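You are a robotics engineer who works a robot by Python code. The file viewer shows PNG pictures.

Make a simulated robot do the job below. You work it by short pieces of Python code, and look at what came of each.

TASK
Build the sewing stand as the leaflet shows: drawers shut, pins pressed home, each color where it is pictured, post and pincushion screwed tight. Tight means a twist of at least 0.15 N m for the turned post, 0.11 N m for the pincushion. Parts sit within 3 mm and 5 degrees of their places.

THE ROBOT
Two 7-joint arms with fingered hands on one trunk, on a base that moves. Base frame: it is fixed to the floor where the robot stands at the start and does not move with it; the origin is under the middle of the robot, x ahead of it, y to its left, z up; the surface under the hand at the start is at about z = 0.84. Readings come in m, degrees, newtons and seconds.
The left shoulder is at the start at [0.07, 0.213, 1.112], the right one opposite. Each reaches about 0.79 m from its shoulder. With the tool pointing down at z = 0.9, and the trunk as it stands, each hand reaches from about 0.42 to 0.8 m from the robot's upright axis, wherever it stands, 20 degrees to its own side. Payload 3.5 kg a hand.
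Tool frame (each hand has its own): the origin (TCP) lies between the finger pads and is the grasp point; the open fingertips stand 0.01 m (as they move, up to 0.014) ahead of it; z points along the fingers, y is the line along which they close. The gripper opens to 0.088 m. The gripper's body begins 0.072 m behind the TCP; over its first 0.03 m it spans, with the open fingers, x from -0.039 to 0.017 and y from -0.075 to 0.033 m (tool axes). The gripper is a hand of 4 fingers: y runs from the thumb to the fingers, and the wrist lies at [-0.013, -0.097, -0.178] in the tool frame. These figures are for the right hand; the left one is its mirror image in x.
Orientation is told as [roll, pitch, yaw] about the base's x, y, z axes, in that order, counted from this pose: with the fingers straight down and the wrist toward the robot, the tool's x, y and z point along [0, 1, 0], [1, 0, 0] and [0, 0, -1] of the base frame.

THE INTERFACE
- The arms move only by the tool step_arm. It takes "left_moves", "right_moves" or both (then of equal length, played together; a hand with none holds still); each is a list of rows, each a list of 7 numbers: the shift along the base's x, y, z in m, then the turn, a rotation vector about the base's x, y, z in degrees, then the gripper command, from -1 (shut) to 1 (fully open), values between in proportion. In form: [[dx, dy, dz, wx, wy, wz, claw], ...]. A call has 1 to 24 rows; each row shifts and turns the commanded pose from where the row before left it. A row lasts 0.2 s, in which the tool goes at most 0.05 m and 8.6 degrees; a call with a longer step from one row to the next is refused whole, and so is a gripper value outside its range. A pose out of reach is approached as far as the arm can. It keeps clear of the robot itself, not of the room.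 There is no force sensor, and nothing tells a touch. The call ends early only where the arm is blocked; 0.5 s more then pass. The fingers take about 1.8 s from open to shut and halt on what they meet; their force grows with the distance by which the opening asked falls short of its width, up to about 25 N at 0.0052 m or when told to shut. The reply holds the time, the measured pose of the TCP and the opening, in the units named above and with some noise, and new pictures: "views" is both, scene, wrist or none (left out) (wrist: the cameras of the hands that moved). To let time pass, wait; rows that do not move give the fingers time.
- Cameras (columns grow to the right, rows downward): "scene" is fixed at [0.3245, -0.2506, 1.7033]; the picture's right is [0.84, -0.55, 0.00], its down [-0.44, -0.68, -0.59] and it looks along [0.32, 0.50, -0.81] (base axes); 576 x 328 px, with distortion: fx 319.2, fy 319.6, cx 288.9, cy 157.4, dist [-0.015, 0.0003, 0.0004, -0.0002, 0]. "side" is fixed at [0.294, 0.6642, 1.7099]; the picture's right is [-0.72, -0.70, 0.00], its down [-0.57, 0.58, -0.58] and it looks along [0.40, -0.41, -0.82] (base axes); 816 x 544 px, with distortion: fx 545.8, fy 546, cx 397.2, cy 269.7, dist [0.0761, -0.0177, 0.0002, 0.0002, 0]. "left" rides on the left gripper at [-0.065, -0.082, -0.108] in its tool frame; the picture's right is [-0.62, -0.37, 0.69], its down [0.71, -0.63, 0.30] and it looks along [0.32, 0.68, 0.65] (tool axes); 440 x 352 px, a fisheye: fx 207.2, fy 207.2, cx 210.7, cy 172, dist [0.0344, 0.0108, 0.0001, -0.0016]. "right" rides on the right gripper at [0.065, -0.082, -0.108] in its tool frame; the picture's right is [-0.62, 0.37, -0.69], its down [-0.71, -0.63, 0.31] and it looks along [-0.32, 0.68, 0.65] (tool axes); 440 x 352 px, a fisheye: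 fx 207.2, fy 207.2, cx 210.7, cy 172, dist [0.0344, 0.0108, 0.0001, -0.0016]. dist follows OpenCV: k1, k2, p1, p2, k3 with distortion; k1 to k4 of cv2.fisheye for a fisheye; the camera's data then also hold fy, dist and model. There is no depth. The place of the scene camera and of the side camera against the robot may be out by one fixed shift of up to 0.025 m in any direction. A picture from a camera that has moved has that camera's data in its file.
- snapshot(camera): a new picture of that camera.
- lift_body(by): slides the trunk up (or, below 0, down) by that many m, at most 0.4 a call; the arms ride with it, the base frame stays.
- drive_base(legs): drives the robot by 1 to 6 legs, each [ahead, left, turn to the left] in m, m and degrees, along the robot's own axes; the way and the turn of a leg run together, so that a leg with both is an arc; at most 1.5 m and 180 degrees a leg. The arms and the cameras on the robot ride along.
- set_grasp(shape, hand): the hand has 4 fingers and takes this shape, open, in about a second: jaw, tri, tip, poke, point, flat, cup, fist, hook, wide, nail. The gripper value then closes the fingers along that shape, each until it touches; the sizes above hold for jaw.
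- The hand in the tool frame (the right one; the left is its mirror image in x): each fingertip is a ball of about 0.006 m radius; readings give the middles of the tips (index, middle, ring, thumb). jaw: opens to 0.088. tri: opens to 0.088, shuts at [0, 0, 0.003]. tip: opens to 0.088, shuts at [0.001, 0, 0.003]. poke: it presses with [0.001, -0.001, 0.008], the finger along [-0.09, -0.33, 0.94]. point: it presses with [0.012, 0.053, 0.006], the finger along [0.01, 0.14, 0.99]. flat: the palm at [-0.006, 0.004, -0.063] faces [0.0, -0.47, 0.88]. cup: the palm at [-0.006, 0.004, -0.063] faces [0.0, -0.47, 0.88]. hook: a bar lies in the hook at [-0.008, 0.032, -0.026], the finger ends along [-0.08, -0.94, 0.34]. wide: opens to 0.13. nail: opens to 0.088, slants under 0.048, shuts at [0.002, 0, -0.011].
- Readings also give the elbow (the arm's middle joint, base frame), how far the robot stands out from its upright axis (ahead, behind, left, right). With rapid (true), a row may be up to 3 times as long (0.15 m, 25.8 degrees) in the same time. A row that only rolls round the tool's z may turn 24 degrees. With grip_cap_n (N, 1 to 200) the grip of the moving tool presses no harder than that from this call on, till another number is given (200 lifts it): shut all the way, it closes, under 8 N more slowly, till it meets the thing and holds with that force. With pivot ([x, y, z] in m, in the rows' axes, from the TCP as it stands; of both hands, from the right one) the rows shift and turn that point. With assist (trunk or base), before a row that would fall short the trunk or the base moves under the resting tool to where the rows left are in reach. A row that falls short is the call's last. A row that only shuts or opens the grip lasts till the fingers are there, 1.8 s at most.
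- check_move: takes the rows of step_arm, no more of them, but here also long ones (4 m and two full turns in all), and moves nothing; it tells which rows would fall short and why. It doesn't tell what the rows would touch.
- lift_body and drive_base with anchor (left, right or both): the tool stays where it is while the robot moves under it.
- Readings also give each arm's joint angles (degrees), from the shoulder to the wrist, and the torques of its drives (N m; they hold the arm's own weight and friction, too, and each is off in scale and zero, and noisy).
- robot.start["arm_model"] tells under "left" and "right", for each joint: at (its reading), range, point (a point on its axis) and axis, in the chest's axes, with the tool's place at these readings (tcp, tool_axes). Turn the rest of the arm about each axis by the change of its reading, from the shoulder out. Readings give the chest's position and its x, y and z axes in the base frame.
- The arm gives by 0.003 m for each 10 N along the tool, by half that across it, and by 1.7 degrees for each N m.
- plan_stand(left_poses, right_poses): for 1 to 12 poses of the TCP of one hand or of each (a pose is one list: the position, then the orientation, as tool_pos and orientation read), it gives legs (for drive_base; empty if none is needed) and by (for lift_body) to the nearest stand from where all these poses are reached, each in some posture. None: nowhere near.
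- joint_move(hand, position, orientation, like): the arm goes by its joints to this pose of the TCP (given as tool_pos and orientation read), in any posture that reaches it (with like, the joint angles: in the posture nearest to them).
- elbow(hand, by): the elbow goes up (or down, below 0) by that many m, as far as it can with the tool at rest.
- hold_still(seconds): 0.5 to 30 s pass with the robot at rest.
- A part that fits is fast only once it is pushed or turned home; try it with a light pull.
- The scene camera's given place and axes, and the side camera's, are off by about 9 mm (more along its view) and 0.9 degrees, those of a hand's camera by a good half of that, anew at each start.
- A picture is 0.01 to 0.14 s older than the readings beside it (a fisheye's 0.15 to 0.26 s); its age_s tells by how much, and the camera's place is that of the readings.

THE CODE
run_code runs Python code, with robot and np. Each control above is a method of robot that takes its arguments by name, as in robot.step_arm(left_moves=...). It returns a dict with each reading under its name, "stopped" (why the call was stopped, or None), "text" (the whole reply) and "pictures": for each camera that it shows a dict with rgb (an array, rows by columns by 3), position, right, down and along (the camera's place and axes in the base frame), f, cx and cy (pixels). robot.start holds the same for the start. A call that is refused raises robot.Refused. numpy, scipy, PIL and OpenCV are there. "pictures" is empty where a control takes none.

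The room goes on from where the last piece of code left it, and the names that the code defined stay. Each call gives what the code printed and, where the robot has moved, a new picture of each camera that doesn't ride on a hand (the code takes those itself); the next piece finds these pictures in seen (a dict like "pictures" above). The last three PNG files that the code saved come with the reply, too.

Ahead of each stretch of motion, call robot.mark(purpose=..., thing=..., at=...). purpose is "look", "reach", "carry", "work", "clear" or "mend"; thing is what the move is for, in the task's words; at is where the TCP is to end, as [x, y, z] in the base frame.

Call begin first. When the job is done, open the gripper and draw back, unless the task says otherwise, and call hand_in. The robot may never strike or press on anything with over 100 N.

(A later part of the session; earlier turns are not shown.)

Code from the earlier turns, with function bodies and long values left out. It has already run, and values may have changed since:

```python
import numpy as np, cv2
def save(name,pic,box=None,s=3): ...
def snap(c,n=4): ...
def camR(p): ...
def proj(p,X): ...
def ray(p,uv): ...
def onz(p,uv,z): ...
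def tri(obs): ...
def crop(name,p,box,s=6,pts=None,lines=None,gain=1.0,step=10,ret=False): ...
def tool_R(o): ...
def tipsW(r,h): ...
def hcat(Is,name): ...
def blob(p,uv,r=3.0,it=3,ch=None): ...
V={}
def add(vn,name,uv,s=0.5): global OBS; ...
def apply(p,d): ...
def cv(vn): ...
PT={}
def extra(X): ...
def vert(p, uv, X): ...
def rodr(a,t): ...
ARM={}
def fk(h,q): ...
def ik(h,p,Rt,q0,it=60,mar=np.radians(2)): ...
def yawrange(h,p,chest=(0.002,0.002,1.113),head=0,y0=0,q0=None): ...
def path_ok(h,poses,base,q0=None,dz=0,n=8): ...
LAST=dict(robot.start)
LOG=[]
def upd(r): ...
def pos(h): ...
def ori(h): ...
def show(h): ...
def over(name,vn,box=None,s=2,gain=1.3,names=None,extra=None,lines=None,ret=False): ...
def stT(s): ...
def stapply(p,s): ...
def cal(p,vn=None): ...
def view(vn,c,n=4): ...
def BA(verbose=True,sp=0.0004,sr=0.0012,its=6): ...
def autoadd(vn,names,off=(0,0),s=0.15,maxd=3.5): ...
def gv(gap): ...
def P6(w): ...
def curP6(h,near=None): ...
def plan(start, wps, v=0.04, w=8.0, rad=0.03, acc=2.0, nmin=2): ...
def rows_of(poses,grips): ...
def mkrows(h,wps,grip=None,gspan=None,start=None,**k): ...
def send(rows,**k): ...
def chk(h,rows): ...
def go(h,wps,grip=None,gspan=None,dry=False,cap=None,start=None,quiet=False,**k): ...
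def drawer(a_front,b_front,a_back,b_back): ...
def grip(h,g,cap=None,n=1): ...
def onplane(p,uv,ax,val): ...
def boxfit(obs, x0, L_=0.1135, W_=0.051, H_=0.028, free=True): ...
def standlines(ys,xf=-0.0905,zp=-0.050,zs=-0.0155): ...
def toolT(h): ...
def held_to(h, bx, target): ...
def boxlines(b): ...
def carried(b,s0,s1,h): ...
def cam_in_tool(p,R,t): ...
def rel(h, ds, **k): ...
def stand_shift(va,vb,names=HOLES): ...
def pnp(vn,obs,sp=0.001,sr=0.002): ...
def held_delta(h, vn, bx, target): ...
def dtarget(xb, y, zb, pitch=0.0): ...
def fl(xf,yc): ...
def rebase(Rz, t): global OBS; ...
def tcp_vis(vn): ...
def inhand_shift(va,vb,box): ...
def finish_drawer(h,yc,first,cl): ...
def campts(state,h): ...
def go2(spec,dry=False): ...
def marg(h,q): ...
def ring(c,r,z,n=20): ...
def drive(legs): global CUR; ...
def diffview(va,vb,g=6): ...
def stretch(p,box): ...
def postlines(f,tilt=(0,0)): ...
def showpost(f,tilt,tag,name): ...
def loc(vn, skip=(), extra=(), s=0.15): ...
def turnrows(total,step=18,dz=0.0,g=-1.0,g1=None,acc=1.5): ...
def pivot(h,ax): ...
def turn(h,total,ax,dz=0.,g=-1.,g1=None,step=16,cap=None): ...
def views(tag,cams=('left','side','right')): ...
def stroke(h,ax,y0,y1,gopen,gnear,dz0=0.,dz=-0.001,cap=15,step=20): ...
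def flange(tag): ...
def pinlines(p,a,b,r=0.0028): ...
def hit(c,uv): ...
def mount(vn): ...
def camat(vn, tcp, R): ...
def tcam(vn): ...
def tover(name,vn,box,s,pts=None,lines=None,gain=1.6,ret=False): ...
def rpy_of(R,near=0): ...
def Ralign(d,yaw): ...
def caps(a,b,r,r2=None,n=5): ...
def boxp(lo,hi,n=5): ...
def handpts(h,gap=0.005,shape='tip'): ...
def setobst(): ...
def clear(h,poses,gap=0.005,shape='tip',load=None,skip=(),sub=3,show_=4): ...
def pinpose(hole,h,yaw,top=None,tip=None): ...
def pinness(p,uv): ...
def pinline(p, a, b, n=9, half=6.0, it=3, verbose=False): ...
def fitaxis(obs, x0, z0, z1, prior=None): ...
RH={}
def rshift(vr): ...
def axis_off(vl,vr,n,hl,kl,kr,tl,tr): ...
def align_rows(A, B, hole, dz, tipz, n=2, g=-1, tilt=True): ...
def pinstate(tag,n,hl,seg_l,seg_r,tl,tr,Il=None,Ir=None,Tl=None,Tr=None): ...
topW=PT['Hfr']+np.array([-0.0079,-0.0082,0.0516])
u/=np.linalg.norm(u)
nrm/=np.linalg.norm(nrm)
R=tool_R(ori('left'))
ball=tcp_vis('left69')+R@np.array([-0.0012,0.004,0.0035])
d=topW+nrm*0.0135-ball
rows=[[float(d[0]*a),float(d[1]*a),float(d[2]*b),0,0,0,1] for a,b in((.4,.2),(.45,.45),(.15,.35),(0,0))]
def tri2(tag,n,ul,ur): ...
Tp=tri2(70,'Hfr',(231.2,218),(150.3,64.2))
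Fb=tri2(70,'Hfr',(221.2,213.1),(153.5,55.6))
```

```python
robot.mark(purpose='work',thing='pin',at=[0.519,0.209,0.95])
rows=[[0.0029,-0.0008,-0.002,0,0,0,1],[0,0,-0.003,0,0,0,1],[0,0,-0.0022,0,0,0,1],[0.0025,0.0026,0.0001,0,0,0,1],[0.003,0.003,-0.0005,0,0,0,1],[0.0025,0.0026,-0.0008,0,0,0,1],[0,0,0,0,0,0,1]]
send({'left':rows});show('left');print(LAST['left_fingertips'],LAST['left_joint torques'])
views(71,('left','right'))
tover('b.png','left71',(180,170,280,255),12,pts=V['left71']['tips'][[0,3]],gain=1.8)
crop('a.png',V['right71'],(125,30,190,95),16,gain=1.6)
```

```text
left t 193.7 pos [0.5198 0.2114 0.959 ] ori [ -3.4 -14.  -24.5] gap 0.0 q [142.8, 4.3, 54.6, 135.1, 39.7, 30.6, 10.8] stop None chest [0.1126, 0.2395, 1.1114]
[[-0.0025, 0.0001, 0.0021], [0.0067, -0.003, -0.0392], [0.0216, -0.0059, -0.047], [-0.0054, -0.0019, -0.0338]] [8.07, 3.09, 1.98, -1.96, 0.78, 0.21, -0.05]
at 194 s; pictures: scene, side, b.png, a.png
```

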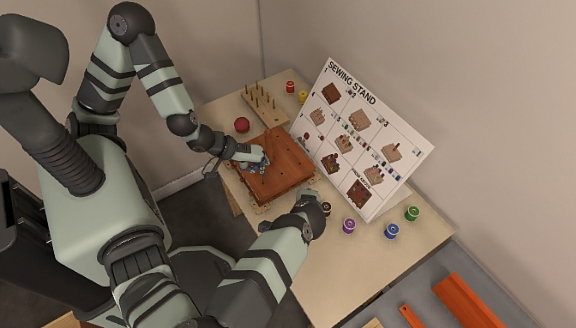

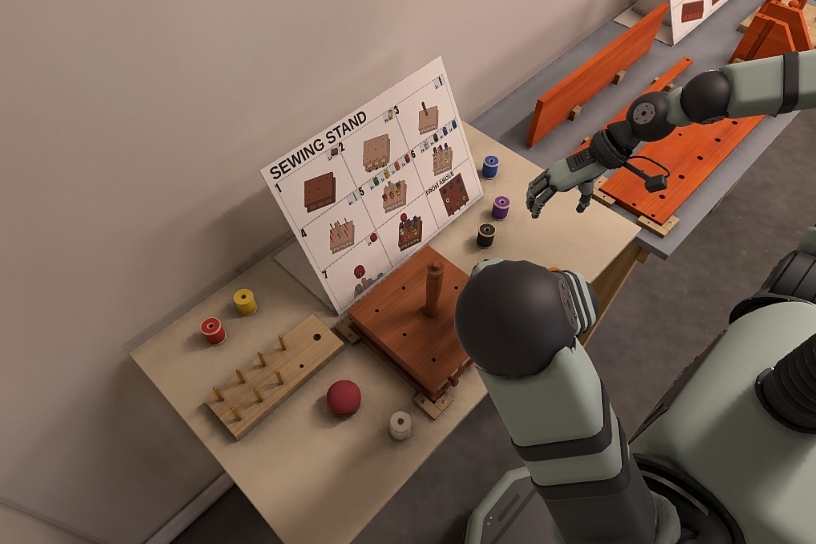

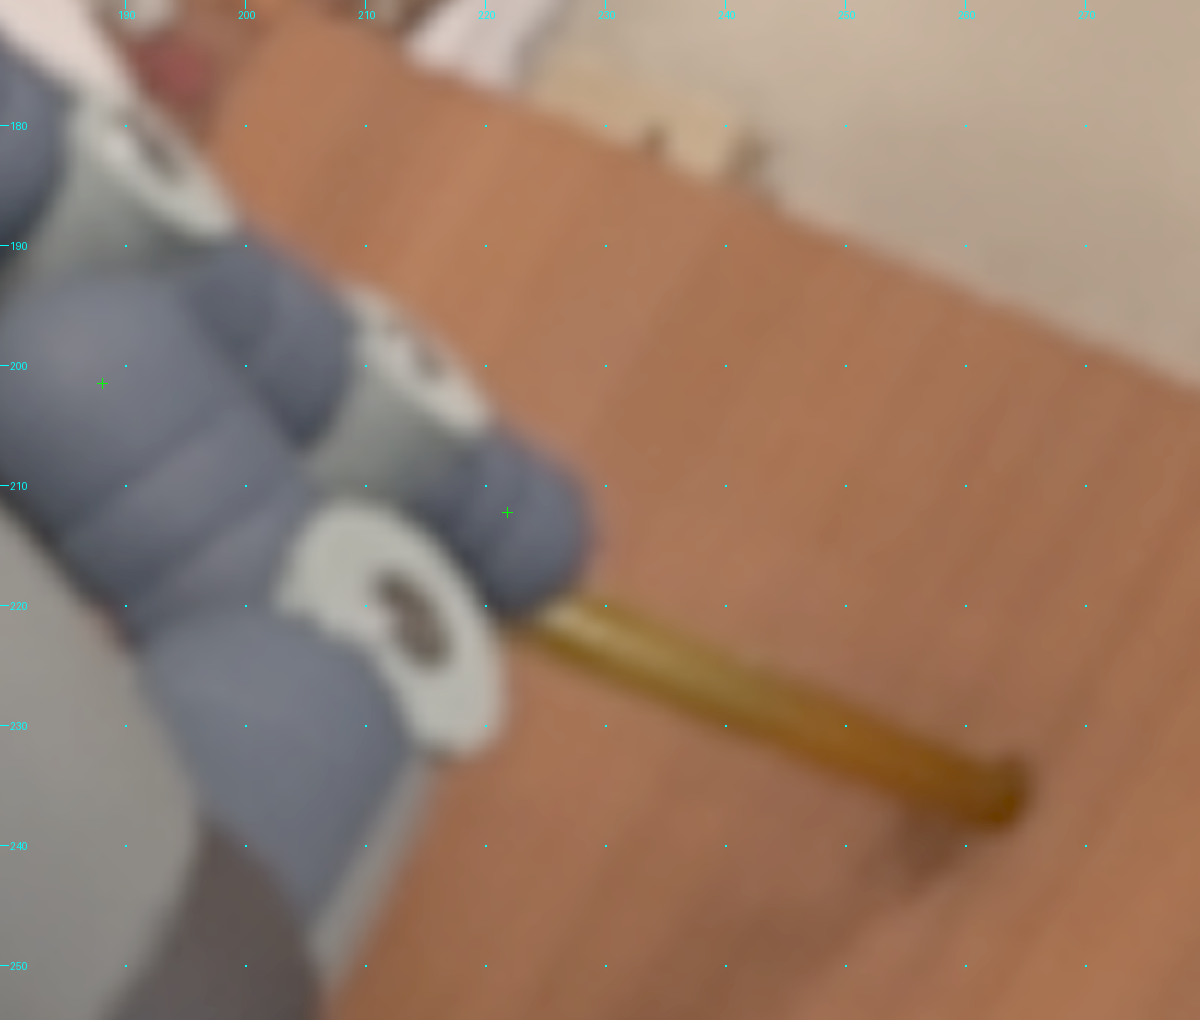

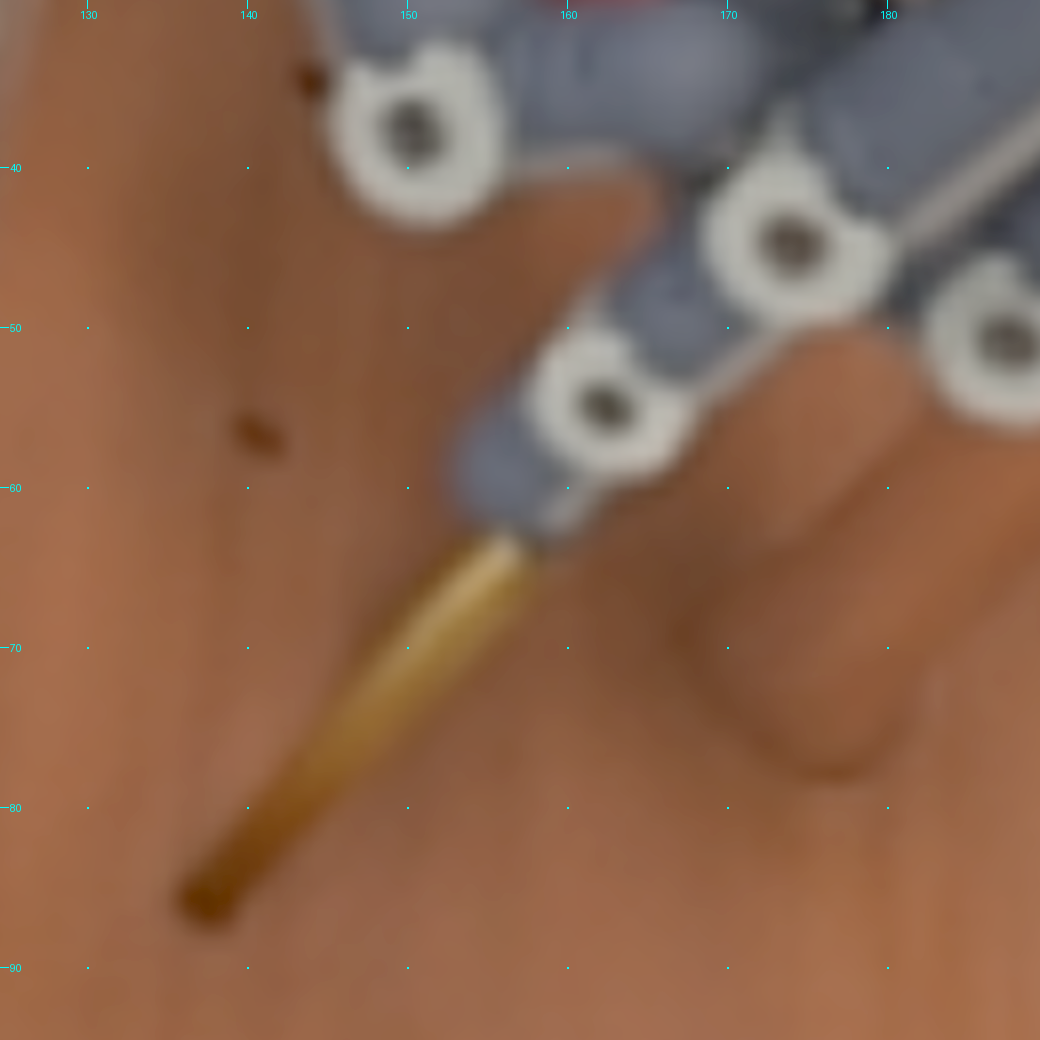

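```python
A,B=pinstate(71,'Hfr',(262.5,235.6),((236,225.2),(257,233.3)),((153.5,67.5),(141,81.5)),None,None,(221.5,213.5),(157.3,59.5))
Fb=tri2(71,'Hfr',(221.5,213.5),(157.3,59.5))
for l in LOG[-4:]: print(l['time'],l['left_joint torques'])
```

```text
loc left71 5 holes [ 2.3 -1.4 -2.2] [-0.01 -0.01  0.07] max res px 0.26
line [235.88 225.52] [256.72 234.01] res [-0.1  -0.02  0.15  0.03 -0.02  0.03 -0.03 -0.   -0.03] width [6.5 6.4 6.  6.1 6.4 6.3 5.9 5.9 5.8]
line [153.52  67.52] [141.1   81.59] res [ 0.09 -0.1  -0.04  0.06  0.05 -0.09 -0.03  0.01  0.04] width [4.2 3.8 4.5 5.2 4.6 4.3 4.3 4.  3.9]
axis at surface [0.74 0.62 0.  ] at +60 [ 4.68  4.85 60.  ] sd [0.41 0.23 0.56 0.38] res 0.6
tcp [0.5178 0.209  0.9605] pin at z=3mm (tool) [6.2 3.4 3. ] tilt 5.5
I [-1.1  0.   2.9] [array([0.2, 0. ]), array([ 0.1, -0. ])] dist to axis 0.0079
  rel hole mm [-1.6 -0.5 57. ] [array([0.2, 0. ]), array([ 0.1, -0. ])]
189.2 [7.97, 2.15, 3.47, -2.66, 0.17, 0.55, 0.06]
190.8 [8.47, 2.77, 3.45, -2.45, 0.19, 0.49, 0.02]
191.9 [7.85, 3.4, 3.24, -2.32, 0.24, 0.51, 0.05]
193.7 [8.07, 3.09, 1.98, -1.96, 0.78, 0.21, -0.05]
at 194 s; pictures: none, as the robot has not moved
```

```python
pl,pr=cv('left71'),cv('right71');dr=proj(pr,PT['Hfr'])[0]-RH['Hfr']-rshift('right71')
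Xs=[A+(B-A)*z/.06 for z in (0.044,0.048,0.052,0.056)]
print(proj(pl,Xs).round(1),(proj(pr,Xs)-dr).round(1))
view('scene71','scene',8)
a=crop('a.png',V['left71'],(212,208,242,232),24,gain=1.9,pts=proj(pl,Xs),ret=True)
b=crop('a.png',V['right71'],(146,52,170,76),24,gain=1.6,pts=proj(pr,Xs)-dr,ret=True)
hcat([a,b],'a.png')
over('b.png','scene71',box=(245,160,280,192),s=24,names=['Hfr'],extra=Xs,gain=1.5)
```

```text
[[226.9 221.7]
 [223.1 220.1]
 [219.2 218.5]
 [215.3 216.8]] [[155.5  65.4]
 [157.3  63.4]
 [159.2  61.4]
 [161.1  59.4]]
at 194 s; pictures: a.png, b.png
```

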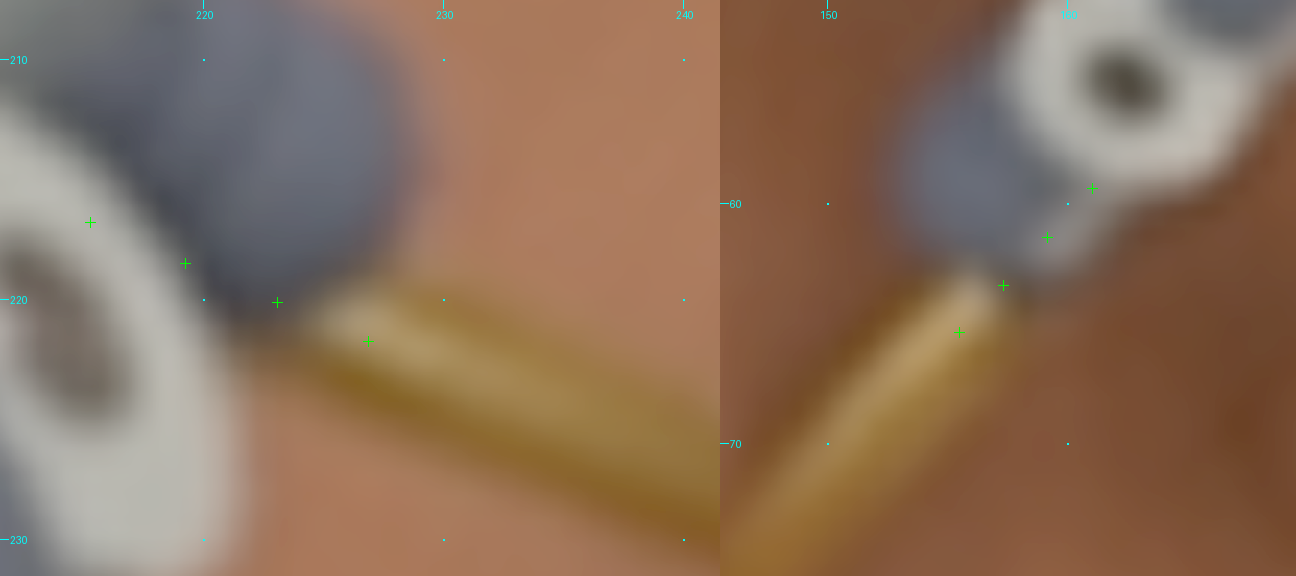

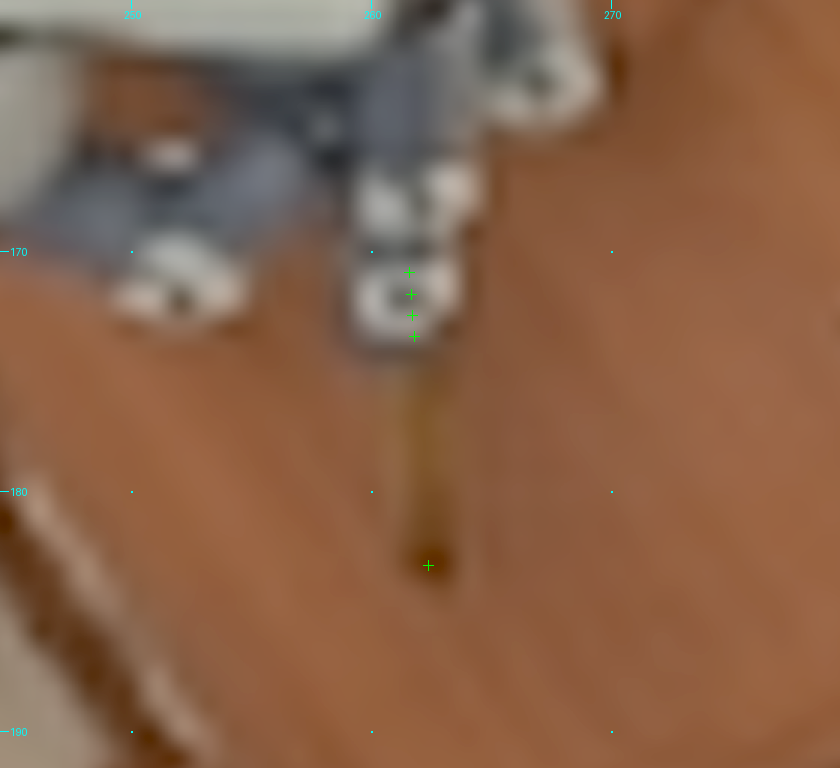

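```python
def gravreg(h,qd):
    # torque regressor for link masses and first moments
    m=ARM[h];q=np.radians(qd);R=np.eye(3);t=np.zeros(3);Ts=[];ps=[];axs=[]
    for i in range(7):
        ps.append(R@m['pt'][i]+t);axs.append(R@m['ax'][i])
        Ri=rodr(m['ax'][i],q[i]-m['at'][i]);t=R@(m['pt'][i]-Ri@m['pt'][i])+t;R=R@Ri;Ts.append((R.copy(),t.copy()))
    Y=np.zeros((7,28));up=np.array([0,0,9.81])
    for k in range(7):
        Rk,tk=Ts[k];o=Rk@m['pt'][k]+tk
        for j in range(k+1):
            Y[j,4*k]=axs[j]@np.cross(o-ps[j],up)
            for a in range(3): Y[j,4*k+1+a]=axs[j]@np.cross(Rk[:,a],up)
    return Y
data=[(l['time'],np.array(l['left_joint angles']),np.array(l['left_joint torques'])) for l in LOG if 'left_joint torques' in l]
free=[d for d in data if d[0]<80 or 148<d[0]<193]
Y=np.array([gravreg('left',d[1]) for d in free]);Tq=np.array([d[2] for d in free])
Aa=np.concatenate([np.c_[y,np.eye(7)] for y in Y]);w=np.tile([1,1,1,1.5,4,4,4],len(free))
th=np.linalg.solve((Aa*w[:,None]).T@(Aa*w[:,None])+1e-2*np.eye(35),(Aa*w[:,None]).T@(Tq.ravel()*w))
res=(Tq.ravel()-Aa@th).reshape(-1,7);print(len(free),res.std(0).round(2))
SIG=np.maximum(res[-25:].std(0),0.04);print(SIG.round(2))
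def force(l=None,h='left'):
    l=LAST if l is None else l;q=np.array(l[h+'_joint angles']);r=np.array(l[h+'_joint torques'])-np.c_[gravreg(h,q),np.eye(7)]@th
    x,R,ps,axs=fk(h,np.radians(q));J=np.cross(axs,x-ps)
    F=np.linalg.lstsq(J/SIG[:,None],-r/SIG,rcond=None)[0];return F.round(1),r.round(2)
for l in LOG[-22:]: print(l['time'],*force(l))
```

```text
60 [0.29 0.28 0.13 0.18 0.06 0.07 0.02]
[0.33 0.31 0.15 0.22 0.09 0.1  0.04]
151.5 [-0.1  0.1  0. ] [-0.31 -0.37  0.18 -0.25  0.06 -0.06  0.04]
152.8 [ 0.8  0.1 -0.8] [ 0.28  0.06  0.1   0.12 -0.02 -0.07 -0.02]
153.9 [-0.9  0.3  1. ] [-0.3  -0.11  0.01 -0.05 -0.09  0.05  0.  ]
155.4 [ 0.5  0.  -0.7] [ 0.35 -0.45  0.12  0.12  0.01  0.03  0.02]
169.3 [ 0.2 -0.  -0.5] [ 0.24 -0.03  0.05 -0.04 -0.02 -0.01  0.  ]
171.6 [ 0.7 -0.3 -0.9] [ 0.59  0.47 -0.08  0.27 -0.    0.06 -0.01]
172.9 [ 0.7  0.  -0.8] [ 0.22  0.46  0.14  0.14 -0.02 -0.02 -0.01]
174.2 [-1.   0.2  0.7] [-0.2   0.17  0.04 -0.05 -0.09  0.11  0.  ]
175.4 [ 0.2 -0.5  1.2] [-0.64  0.21 -0.54  0.12  0.23 -0.11 -0.02]
176.7 [-0.2  0.1  0.1] [-0.    0.1   0.01 -0.11 -0.07 -0.02 -0.03]
179.9 [ 0.3 -0.1 -0.6] [-0.16 -0.31  0.31  0.05  0.12  0.09  0.03]
180.6 [ 0.6 -0.5 -0.7] [ 0.23 -0.26  0.1   0.12  0.04 -0.06  0.  ]
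181.8 [ 0.5 -0.5 -1.1] [ 0.28  0.04  0.17 -0.04  0.03 -0.   -0.02]
183.6 [0.1 0.2 0.4] [-0.32 -0.01  0.04  0.1  -0.07 -0.01 -0.06]
184.5 [-0.2  0.3  0.1] [-0.02 -0.29  0.15 -0.15 -0.01  0.02  0.  ]
185.8 [-0.3  0.3  0.2] [-0.04 -0.07  0.09 -0.28 -0.02 -0.02 -0.01]
186.7 [-0.6  0.8  2. ] [-0.82 -0.58 -0.06  0.12  0.02 -0.07  0.03]
187.6 [-0.2  1.1  1.1] [-0.21 -0.39  0.12  0.02 -0.24  0.02 -0.02]
189.2 [-0.3  0.3  0.3] [-0.06 -0.48  0.09 -0.13  0.06 -0.   -0.  ]
190.8 [ 1.  -1.  -1.4] [ 0.43  0.14  0.07  0.08  0.08 -0.06 -0.04]
191.9 [ 0.6 -0.6 -0.9] [ 0.1   0.34  0.07  0.    0.05 -0.04 -0.01]
193.7 [-1.  -2.7  1.1] [-0.18  0.42 -1.38  0.27  0.66 -0.34 -0.11]
at 194 s; pictures: none, as the robot has not moved
```

```python
rows=[[-0.0005,-0.0005,0.004,0,0,0,1],[0.002,0.0015,0.004,0,0,0,1],[0.003,0.002,0,0,0,0,1],[0,0,0,0,0,0,1]]
send({'left':rows});show('left');print(LAST['left_fingertips'],force())
views(72,('left','right'))
tover('b.png','left72',(200,195,280,255),14,pts=V['left72']['tips'][[0]],gain=1.8)
crop('a.png',V['right72'],(130,42,180,92),20,gain=1.6)
```

```text
left t 195.0 pos [0.5254 0.2133 0.9677] ori [ -3.4 -13.9 -24.5] gap 0.0 q [142.9, 6.5, 55.6, 134.7, 40.5, 29.0, 9.0] stop None chest [0.1134, 0.2392, 1.1112]
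[[-0.0017, 0.0015, 0.0037], [0.0067, -0.003, -0.0392], [0.0216, -0.0059, -0.047], [-0.0054, -0.0019, -0.0338]] (array([ 0.4, -0.3, -0.7]), array([ 0.55, -0.39,  0.09, -0.06,  0.05, -0.01,  0.02]))
at 195 s; pictures: scene, side, b.png, a.png
```

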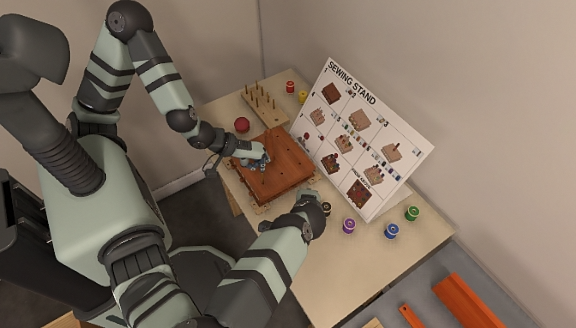

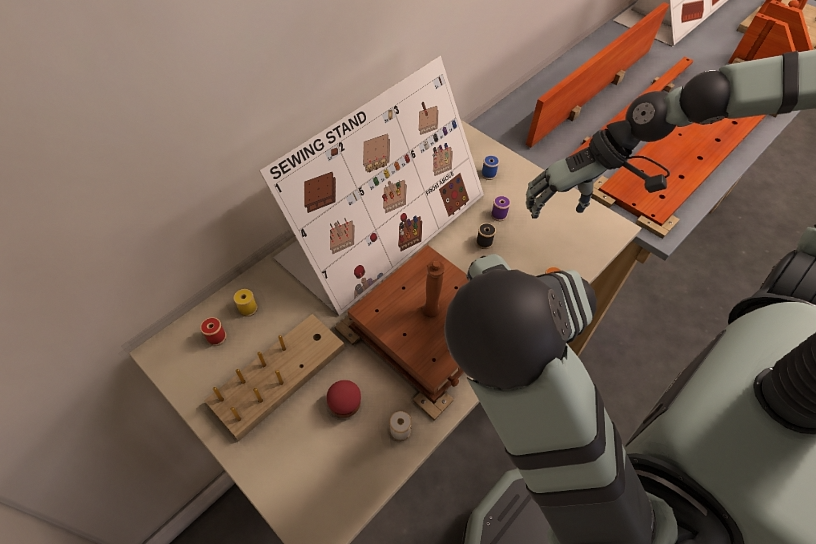

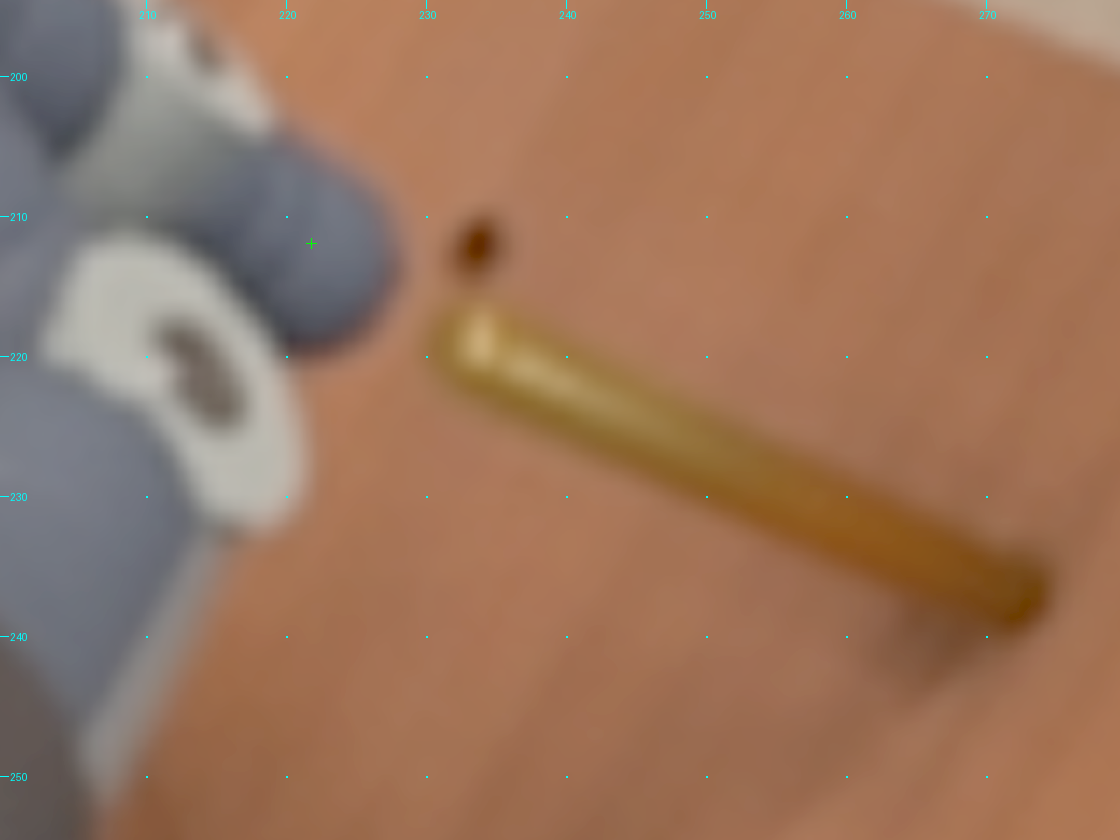

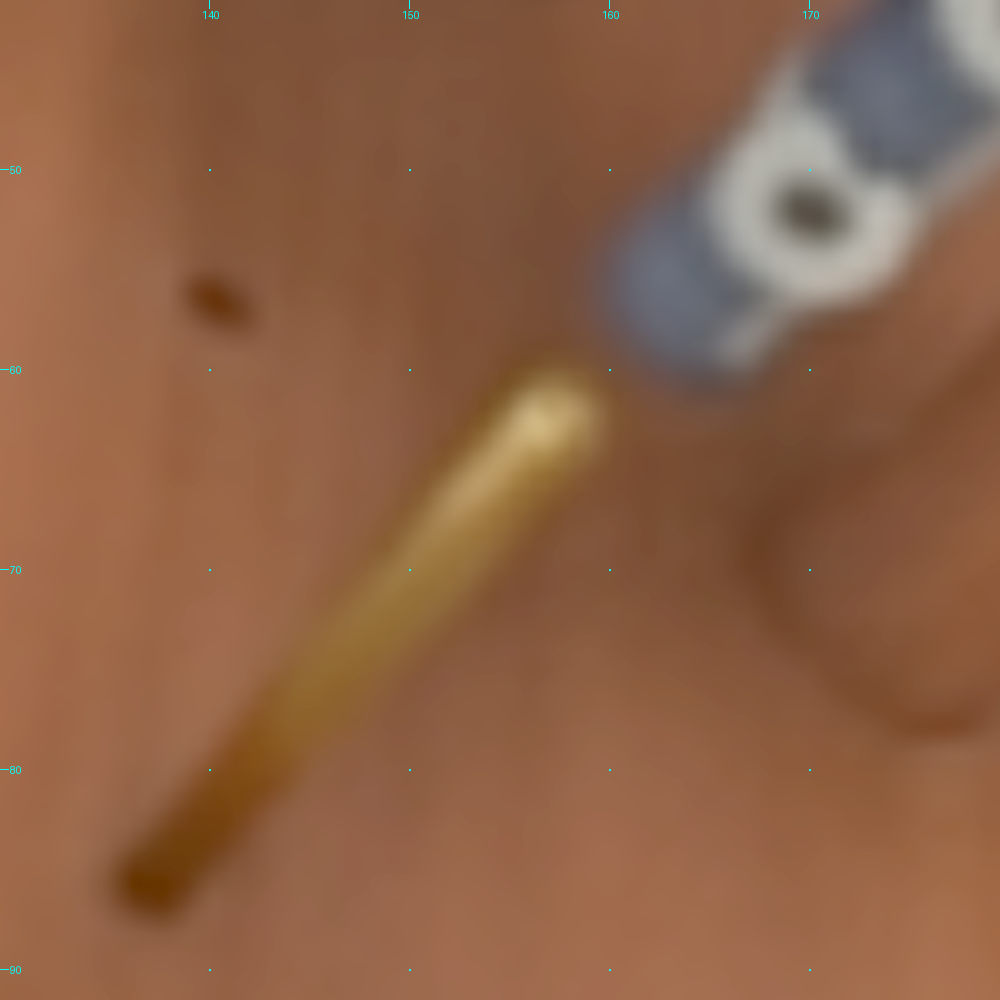

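```python
A,B=pinstate(72,'Hfr',(271.3,236.5),((246,224.5),(266,234)),((153,67),(141,81.5)),(233.8,219.1),(157,62.2))
Tp=tri2(72,'Hfr',(233.8,219.1),(157,62.2));Fb=tri2(72,'Hfr',(221.1,213),(164.3,56.5));print(Fb-Tp)
```

```text
loc left72 6 holes [ 1.  -0.5 -2.4] [-0.04 -0.06  0.11] max res px 0.49
line [245.64 225.26] [265.76 234.5 ] res [-0.1  -0.05  0.04  0.09  0.05  0.03  0.06 -0.   -0.13] width [6.6 6.5 6.3 6.3 6.4 6.2 6.  5.9 5.8]
line [153.07  67.06] [140.86  81.39] res [-0.05  0.08  0.02 -0.03 -0.03 -0.05  0.1  -0.04  0.  ] width [4.5 4.9 4.8 4.5 4.2 4.3 4.2 4.  3.8]
axis at surface [1.   0.96 0.  ] at +60 [ 2.66  3.01 60.  ] sd [0.35 0.19 0.39 0.23] res 0.9
top ball [ 2.1  2.4 51.2]
tcp [0.5223 0.2124 0.9669] pin at z=3mm (tool) [-1.  -0.2  3. ] tilt 2.5
  rel hole mm [ 2.1  2.4 51.2] [array([0.1, 0. ]), array([ 0.1, -0. ])]
  rel hole mm [ 4.7  3.2 63.3] [array([-0.3, -0.1]), array([-0.2,  0.1])]
[0.0027 0.0008 0.0122]
at 195 s; pictures: none, as the robot has not moved
```

```python
rows=[[-0.003,-0.0012,-0.0015,0,0,0,1],[0,0,-0.0025,0,0,0,1],[-0.0003,-0.0003,-0.003,0,0,0,1],[-0.0003,-0.0003,-0.003,0,0,0,1],[0,0,0,0,0,0,1]]
send({'left':rows});show('left');print(LAST['left_fingertips'],force())
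views(73,('left','right'))
tover('b.png','left73',(200,195,280,255),14,pts=V['left73']['tips'][[0]],gain=1.8)
crop('a.png',V['right73'],(130,42,180,92),20,gain=1.6)
```

```text
left t 196.0 pos [0.5221 0.2113 0.9608] ori [ -3.3 -14.3 -24.4] gap 0.0 q [142.0, 5.1, 55.2, 135.0, 40.7, 30.9, 10.4] stop None chest [0.1102, 0.2405, 1.1104]
[[-0.0017, 0.0015, 0.0037], [0.0067, -0.003, -0.0392], [0.0216, -0.0059, -0.047], [-0.0054, -0.0019, -0.0338]] (array([-1.3,  1.2,  8.4]), array([-2.56, -1.51, -1.28,  1.2 , -0.13, -0.95, -0.11]))
at 196 s; pictures: scene, side, b.png, a.png
```

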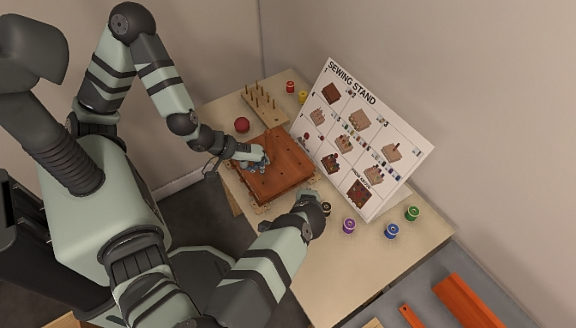

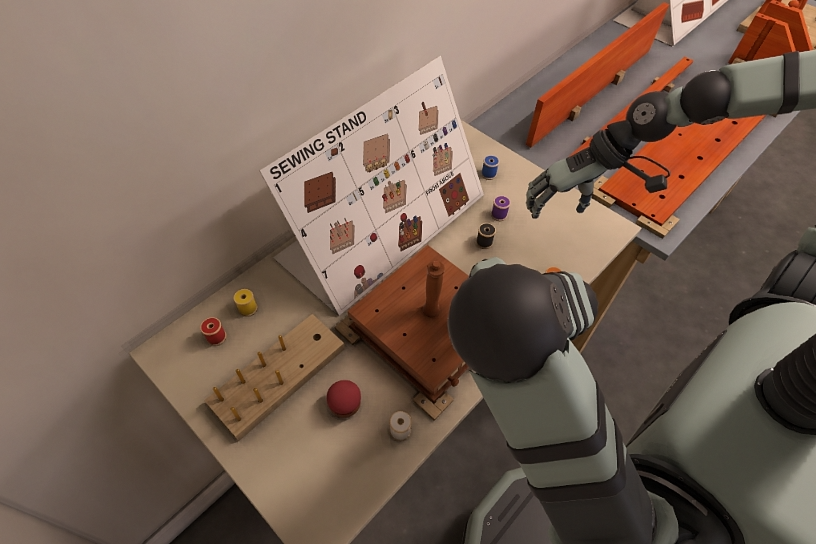

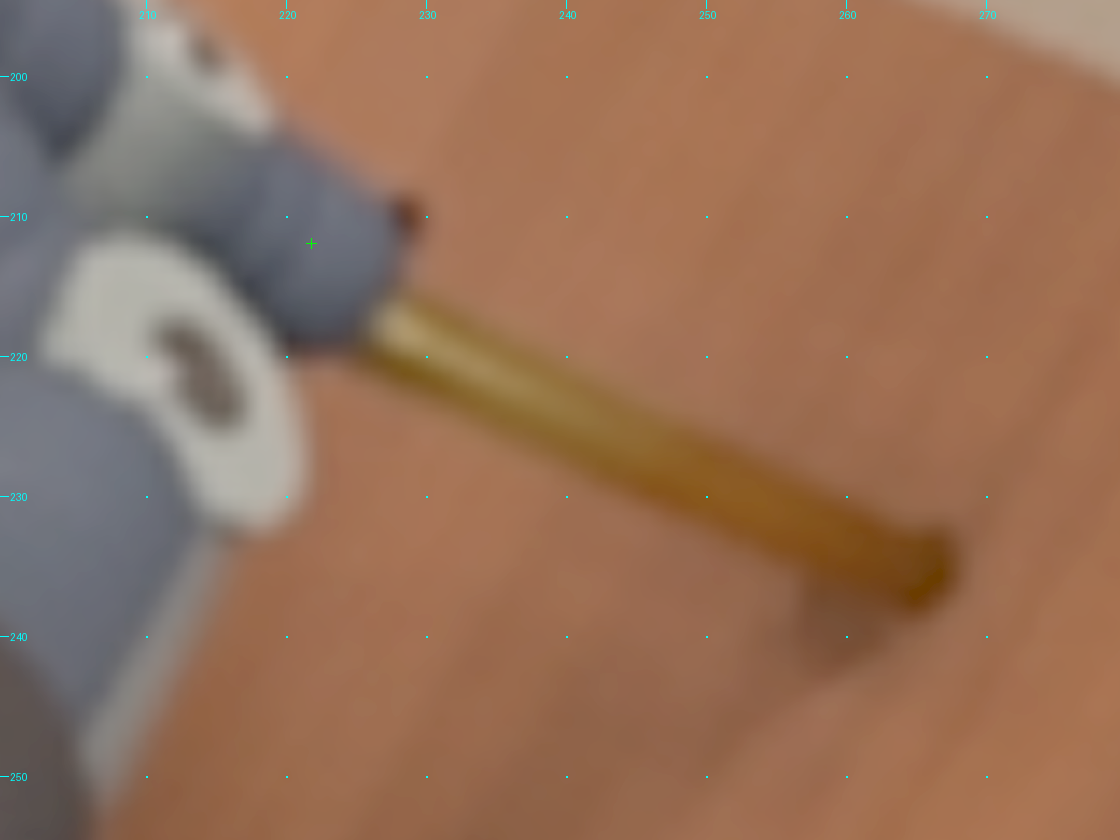

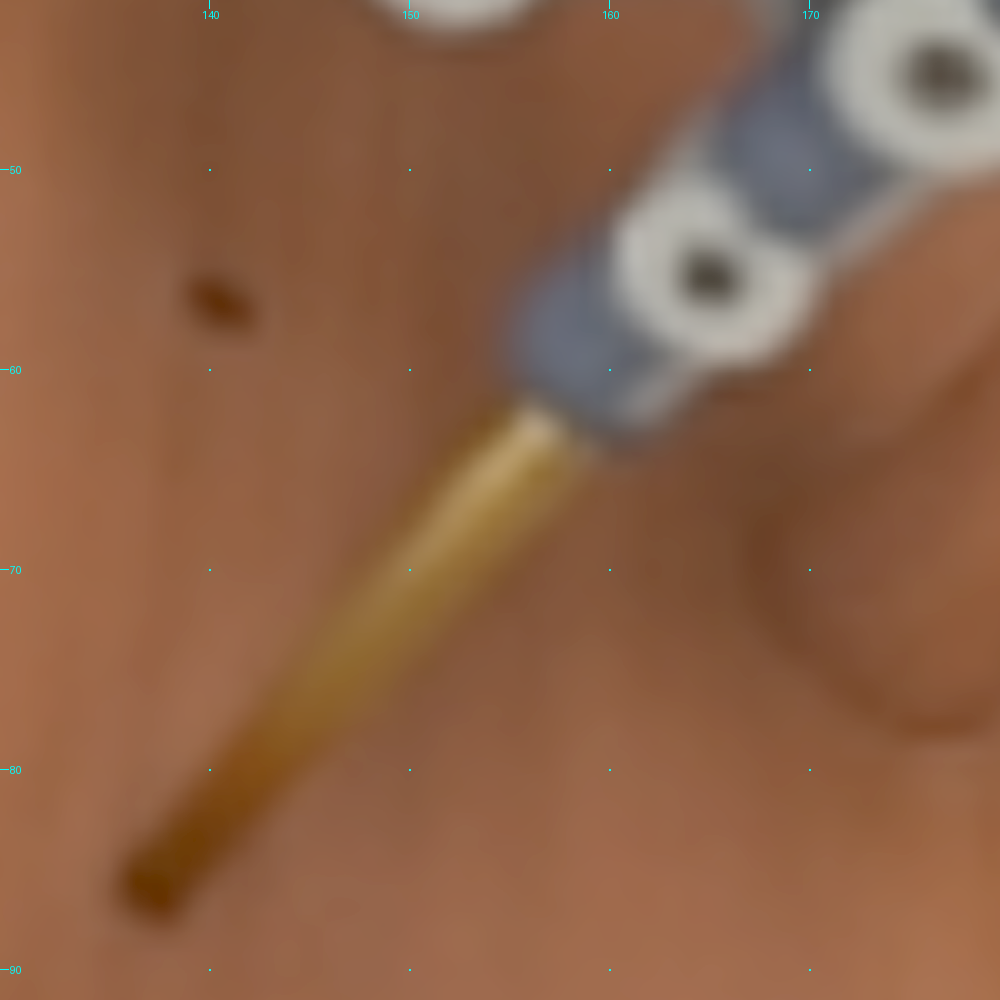

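```python
A,B=pinstate(73,'Hfr',(264.8,235.2),((238,222.5),(259,232.5)),((153,67),(141,81.5)),None,None)
Fb=tri2(73,'Hfr',(221.3,213),(159.5,59.3))
send({'left':[[0,0,-0.002,0,0,0,1],[0,0,-0.002,0,0,0,1],[0,0,0,0,0,0,1]]});show('left');print(LAST['left_fingertips'],force())
views(74,('left','right'))
tover('b.png','left74',(200,195,280,255),14,pts=V['left74']['tips'][[0]],gain=1.8)
crop('a.png',V['right74'],(130,42,180,92),20,gain=1.6)
print(inhand_shift('right73','right74',(154,48,172,62)))
```

```text
loc left73 5 holes [ 1.  -1.  -1.8] [-0.03  0.01  0.07] max res px 0.33
line [237.64 223.26] [258.76 233.  ] res [-0.12 -0.04  0.12  0.09  0.05 -0.02  0.02 -0.06 -0.03] width [6.5 6.4 6.2 6.2 6.2 6.  5.9 6.  6. ]
line [153.4   67.33] [140.98  81.48] res [ 0.02  0.04 -0.07  0.03 -0.03 -0.04  0.    0.04 -0.  ] width [4.2 5.1 4.2 4.8 4.5 4.3 4.2 4.  3.8]
axis at surface [0.78 0.65 0.  ] at +60 [ 3.78  3.19 60.  ] sd [0.4  0.22 0.51 0.34] res 0.4
tcp [0.5191 0.2109 0.9615] pin at z=3mm (tool) [2.2 2.9 3. ] tilt 3.8
  rel hole mm [ 1.3  1.2 57.5] [array([-0.4, -0.1]), array([-0.2,  0.1])]
left t 196.7 pos [0.5215 0.2115 0.9584] ori [ -3.3 -14.4 -24.4] gap 0.0 q [141.6, 4.8, 54.9, 134.9, 40.6, 31.7, 10.4] stop None chest [0.1101, 0.2404, 1.1104]
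[[-0.0017, 0.0015, 0.0037], [0.0067, -0.003, -0.0392], [0.0216, -0.0059, -0.047], [-0.0054, -0.0019, -0.0338]] (array([ 0.2, -0.2, 10. ]), array([-3.59, -1.37, -1.87,  2.49, -0.13, -1.35, -0.15]))
(array([0.04, 1.36]), 0.993)
at 197 s; pictures: scene, side, b.png, a.png
```

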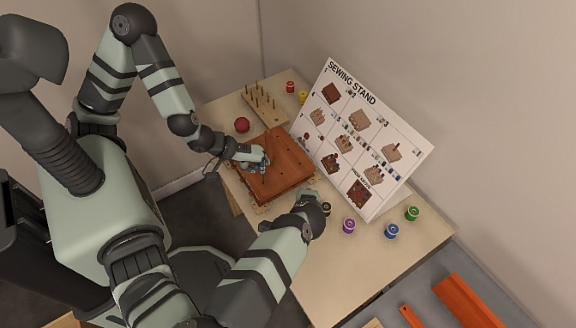

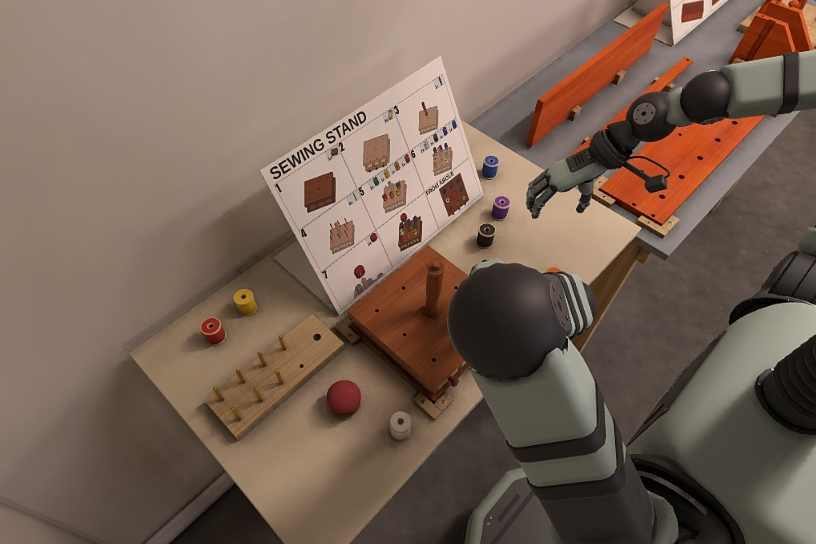

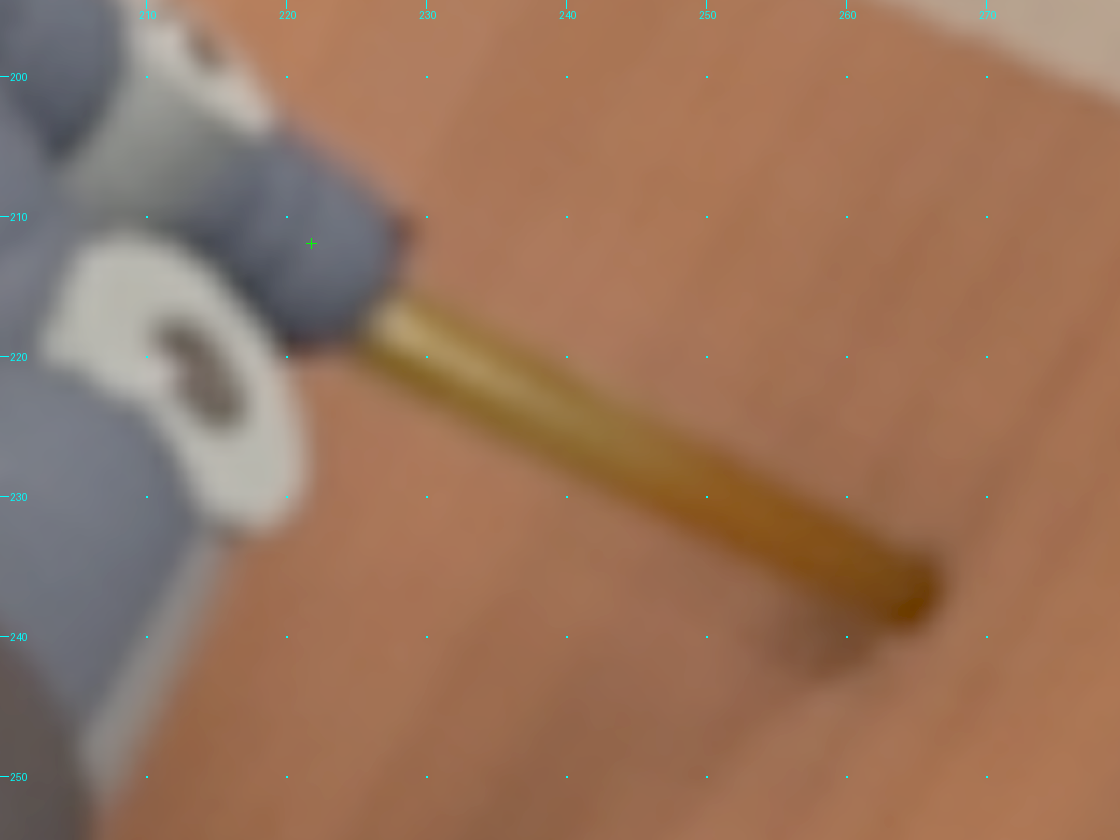

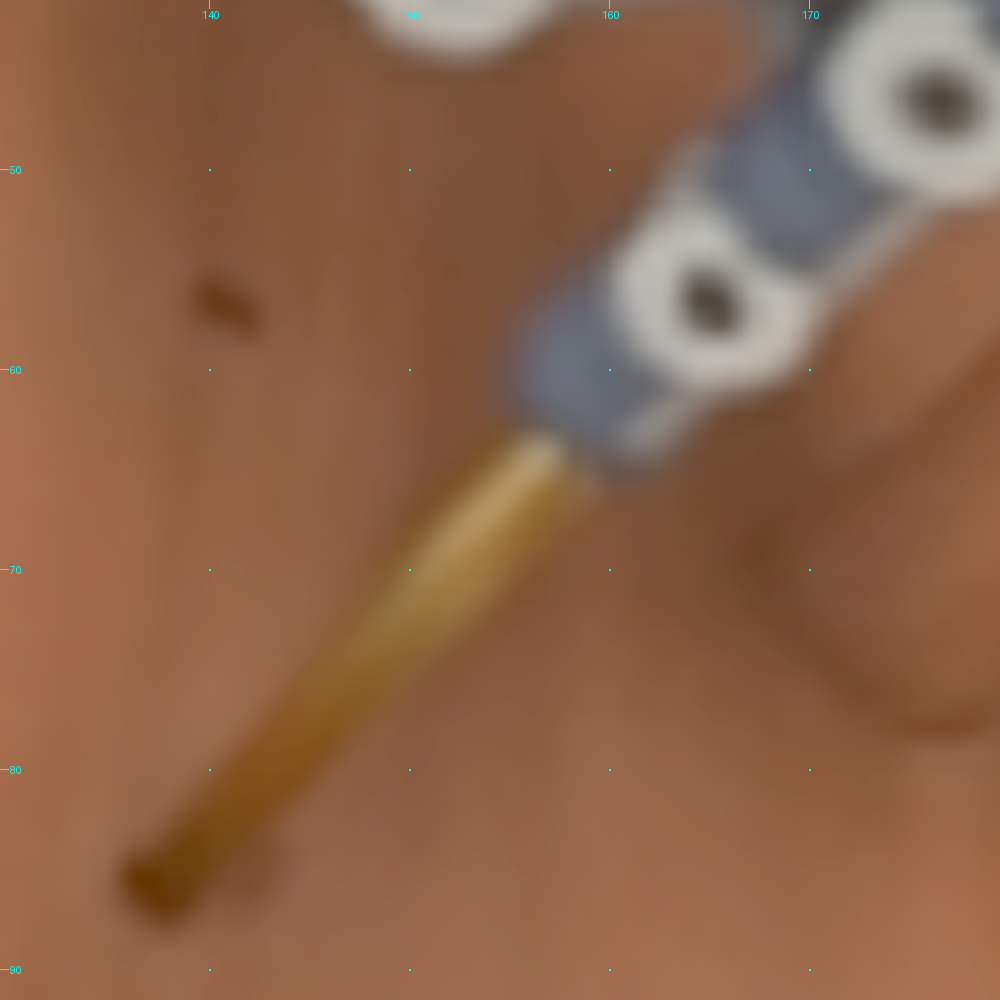

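```python
A,B=pinstate(74,'Hfr',(263.8,236.6),((238,223.5),(258,233.5)),((153,68.5),(141.5,82)),None,None)
Fb=tri2(74,'Hfr',(221.3,213),(159.55,60.65))
c=(A+(B-A)*50/60-PT['Hfr'])[:2]-[0.0004,0.0004];print(c)
send({'left':[[float(-c[0]*.6),float(-c[1]*.6),-0.002,0,0,0,1],[float(-c[0]*.5),float(-c[1]*.4),-0.002,0,0,0,1],[0,0,0,0,0,0,1]]});show('left');print(LAST['left_fingertips'],force())
views(75,('left','right'))
tover('b.png','left75',(200,195,280,255),14,pts=V['left75']['tips'][[0]],gain=1.8)
crop('a.png',V['right75'],(130,42,180,92),20,gain=1.6)
print(inhand_shift('right74','right75',(154,49,172,63)))
```

```text
loc left74 5 holes [ 0.6 -3.1 -3.1] [ 0.03 -0.05  0.11] max res px 0.35
line [237.91 223.67] [257.87 233.76] res [-0.1   0.03  0.08  0.04  0.   -0.02 -0.04  0.05 -0.04] width [6.7 6.6 6.3 6.5 6.2 6.2 6.1 6.1 6.1]
line [153.19  68.66] [141.36  81.88] res [-0.09  0.01  0.    0.07  0.06  0.04 -0.01 -0.01 -0.07] width [4.9 5.1 5.  4.6 4.5 4.2 4.  4.  4.1]
axis at surface [0.89 0.34 0.  ] at +60 [ 3.68  1.27 60.  ] sd [0.4  0.22 0.54 0.35] res 0.3
tcp [0.5191 0.2093 0.9606] pin at z=3mm (tool) [1.8 3.  3. ] tilt 2.8
  rel hole mm [ 1.5 -0.3 56.7] [array([-0.2, -0.1]), array([-0.1,  0.1])]
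[0.0028 0.0007]
left t 197.4 pos [0.5195 0.21   0.9554] ori [ -3.6 -14.8 -24.2] gap 0.0 q [141.5, 4.1, 54.9, 135.3, 41.0, 32.5, 11.5] stop None chest [0.1114, 0.2388, 1.1128]
[[-0.0017, 0.0015, 0.0037], [0.0067, -0.003, -0.0392], [0.0216, -0.0059, -0.047], [-0.0054, -0.0019, -0.0338]] (array([ 2. , -1.1, 14.2]), array([-4.75, -3.6 , -2.42,  3.96, -0.1 , -2.43, -0.14]))
(array([-1.52,  1.63]), 0.989)
at 197 s; pictures: scene, side, b.png, a.png
```

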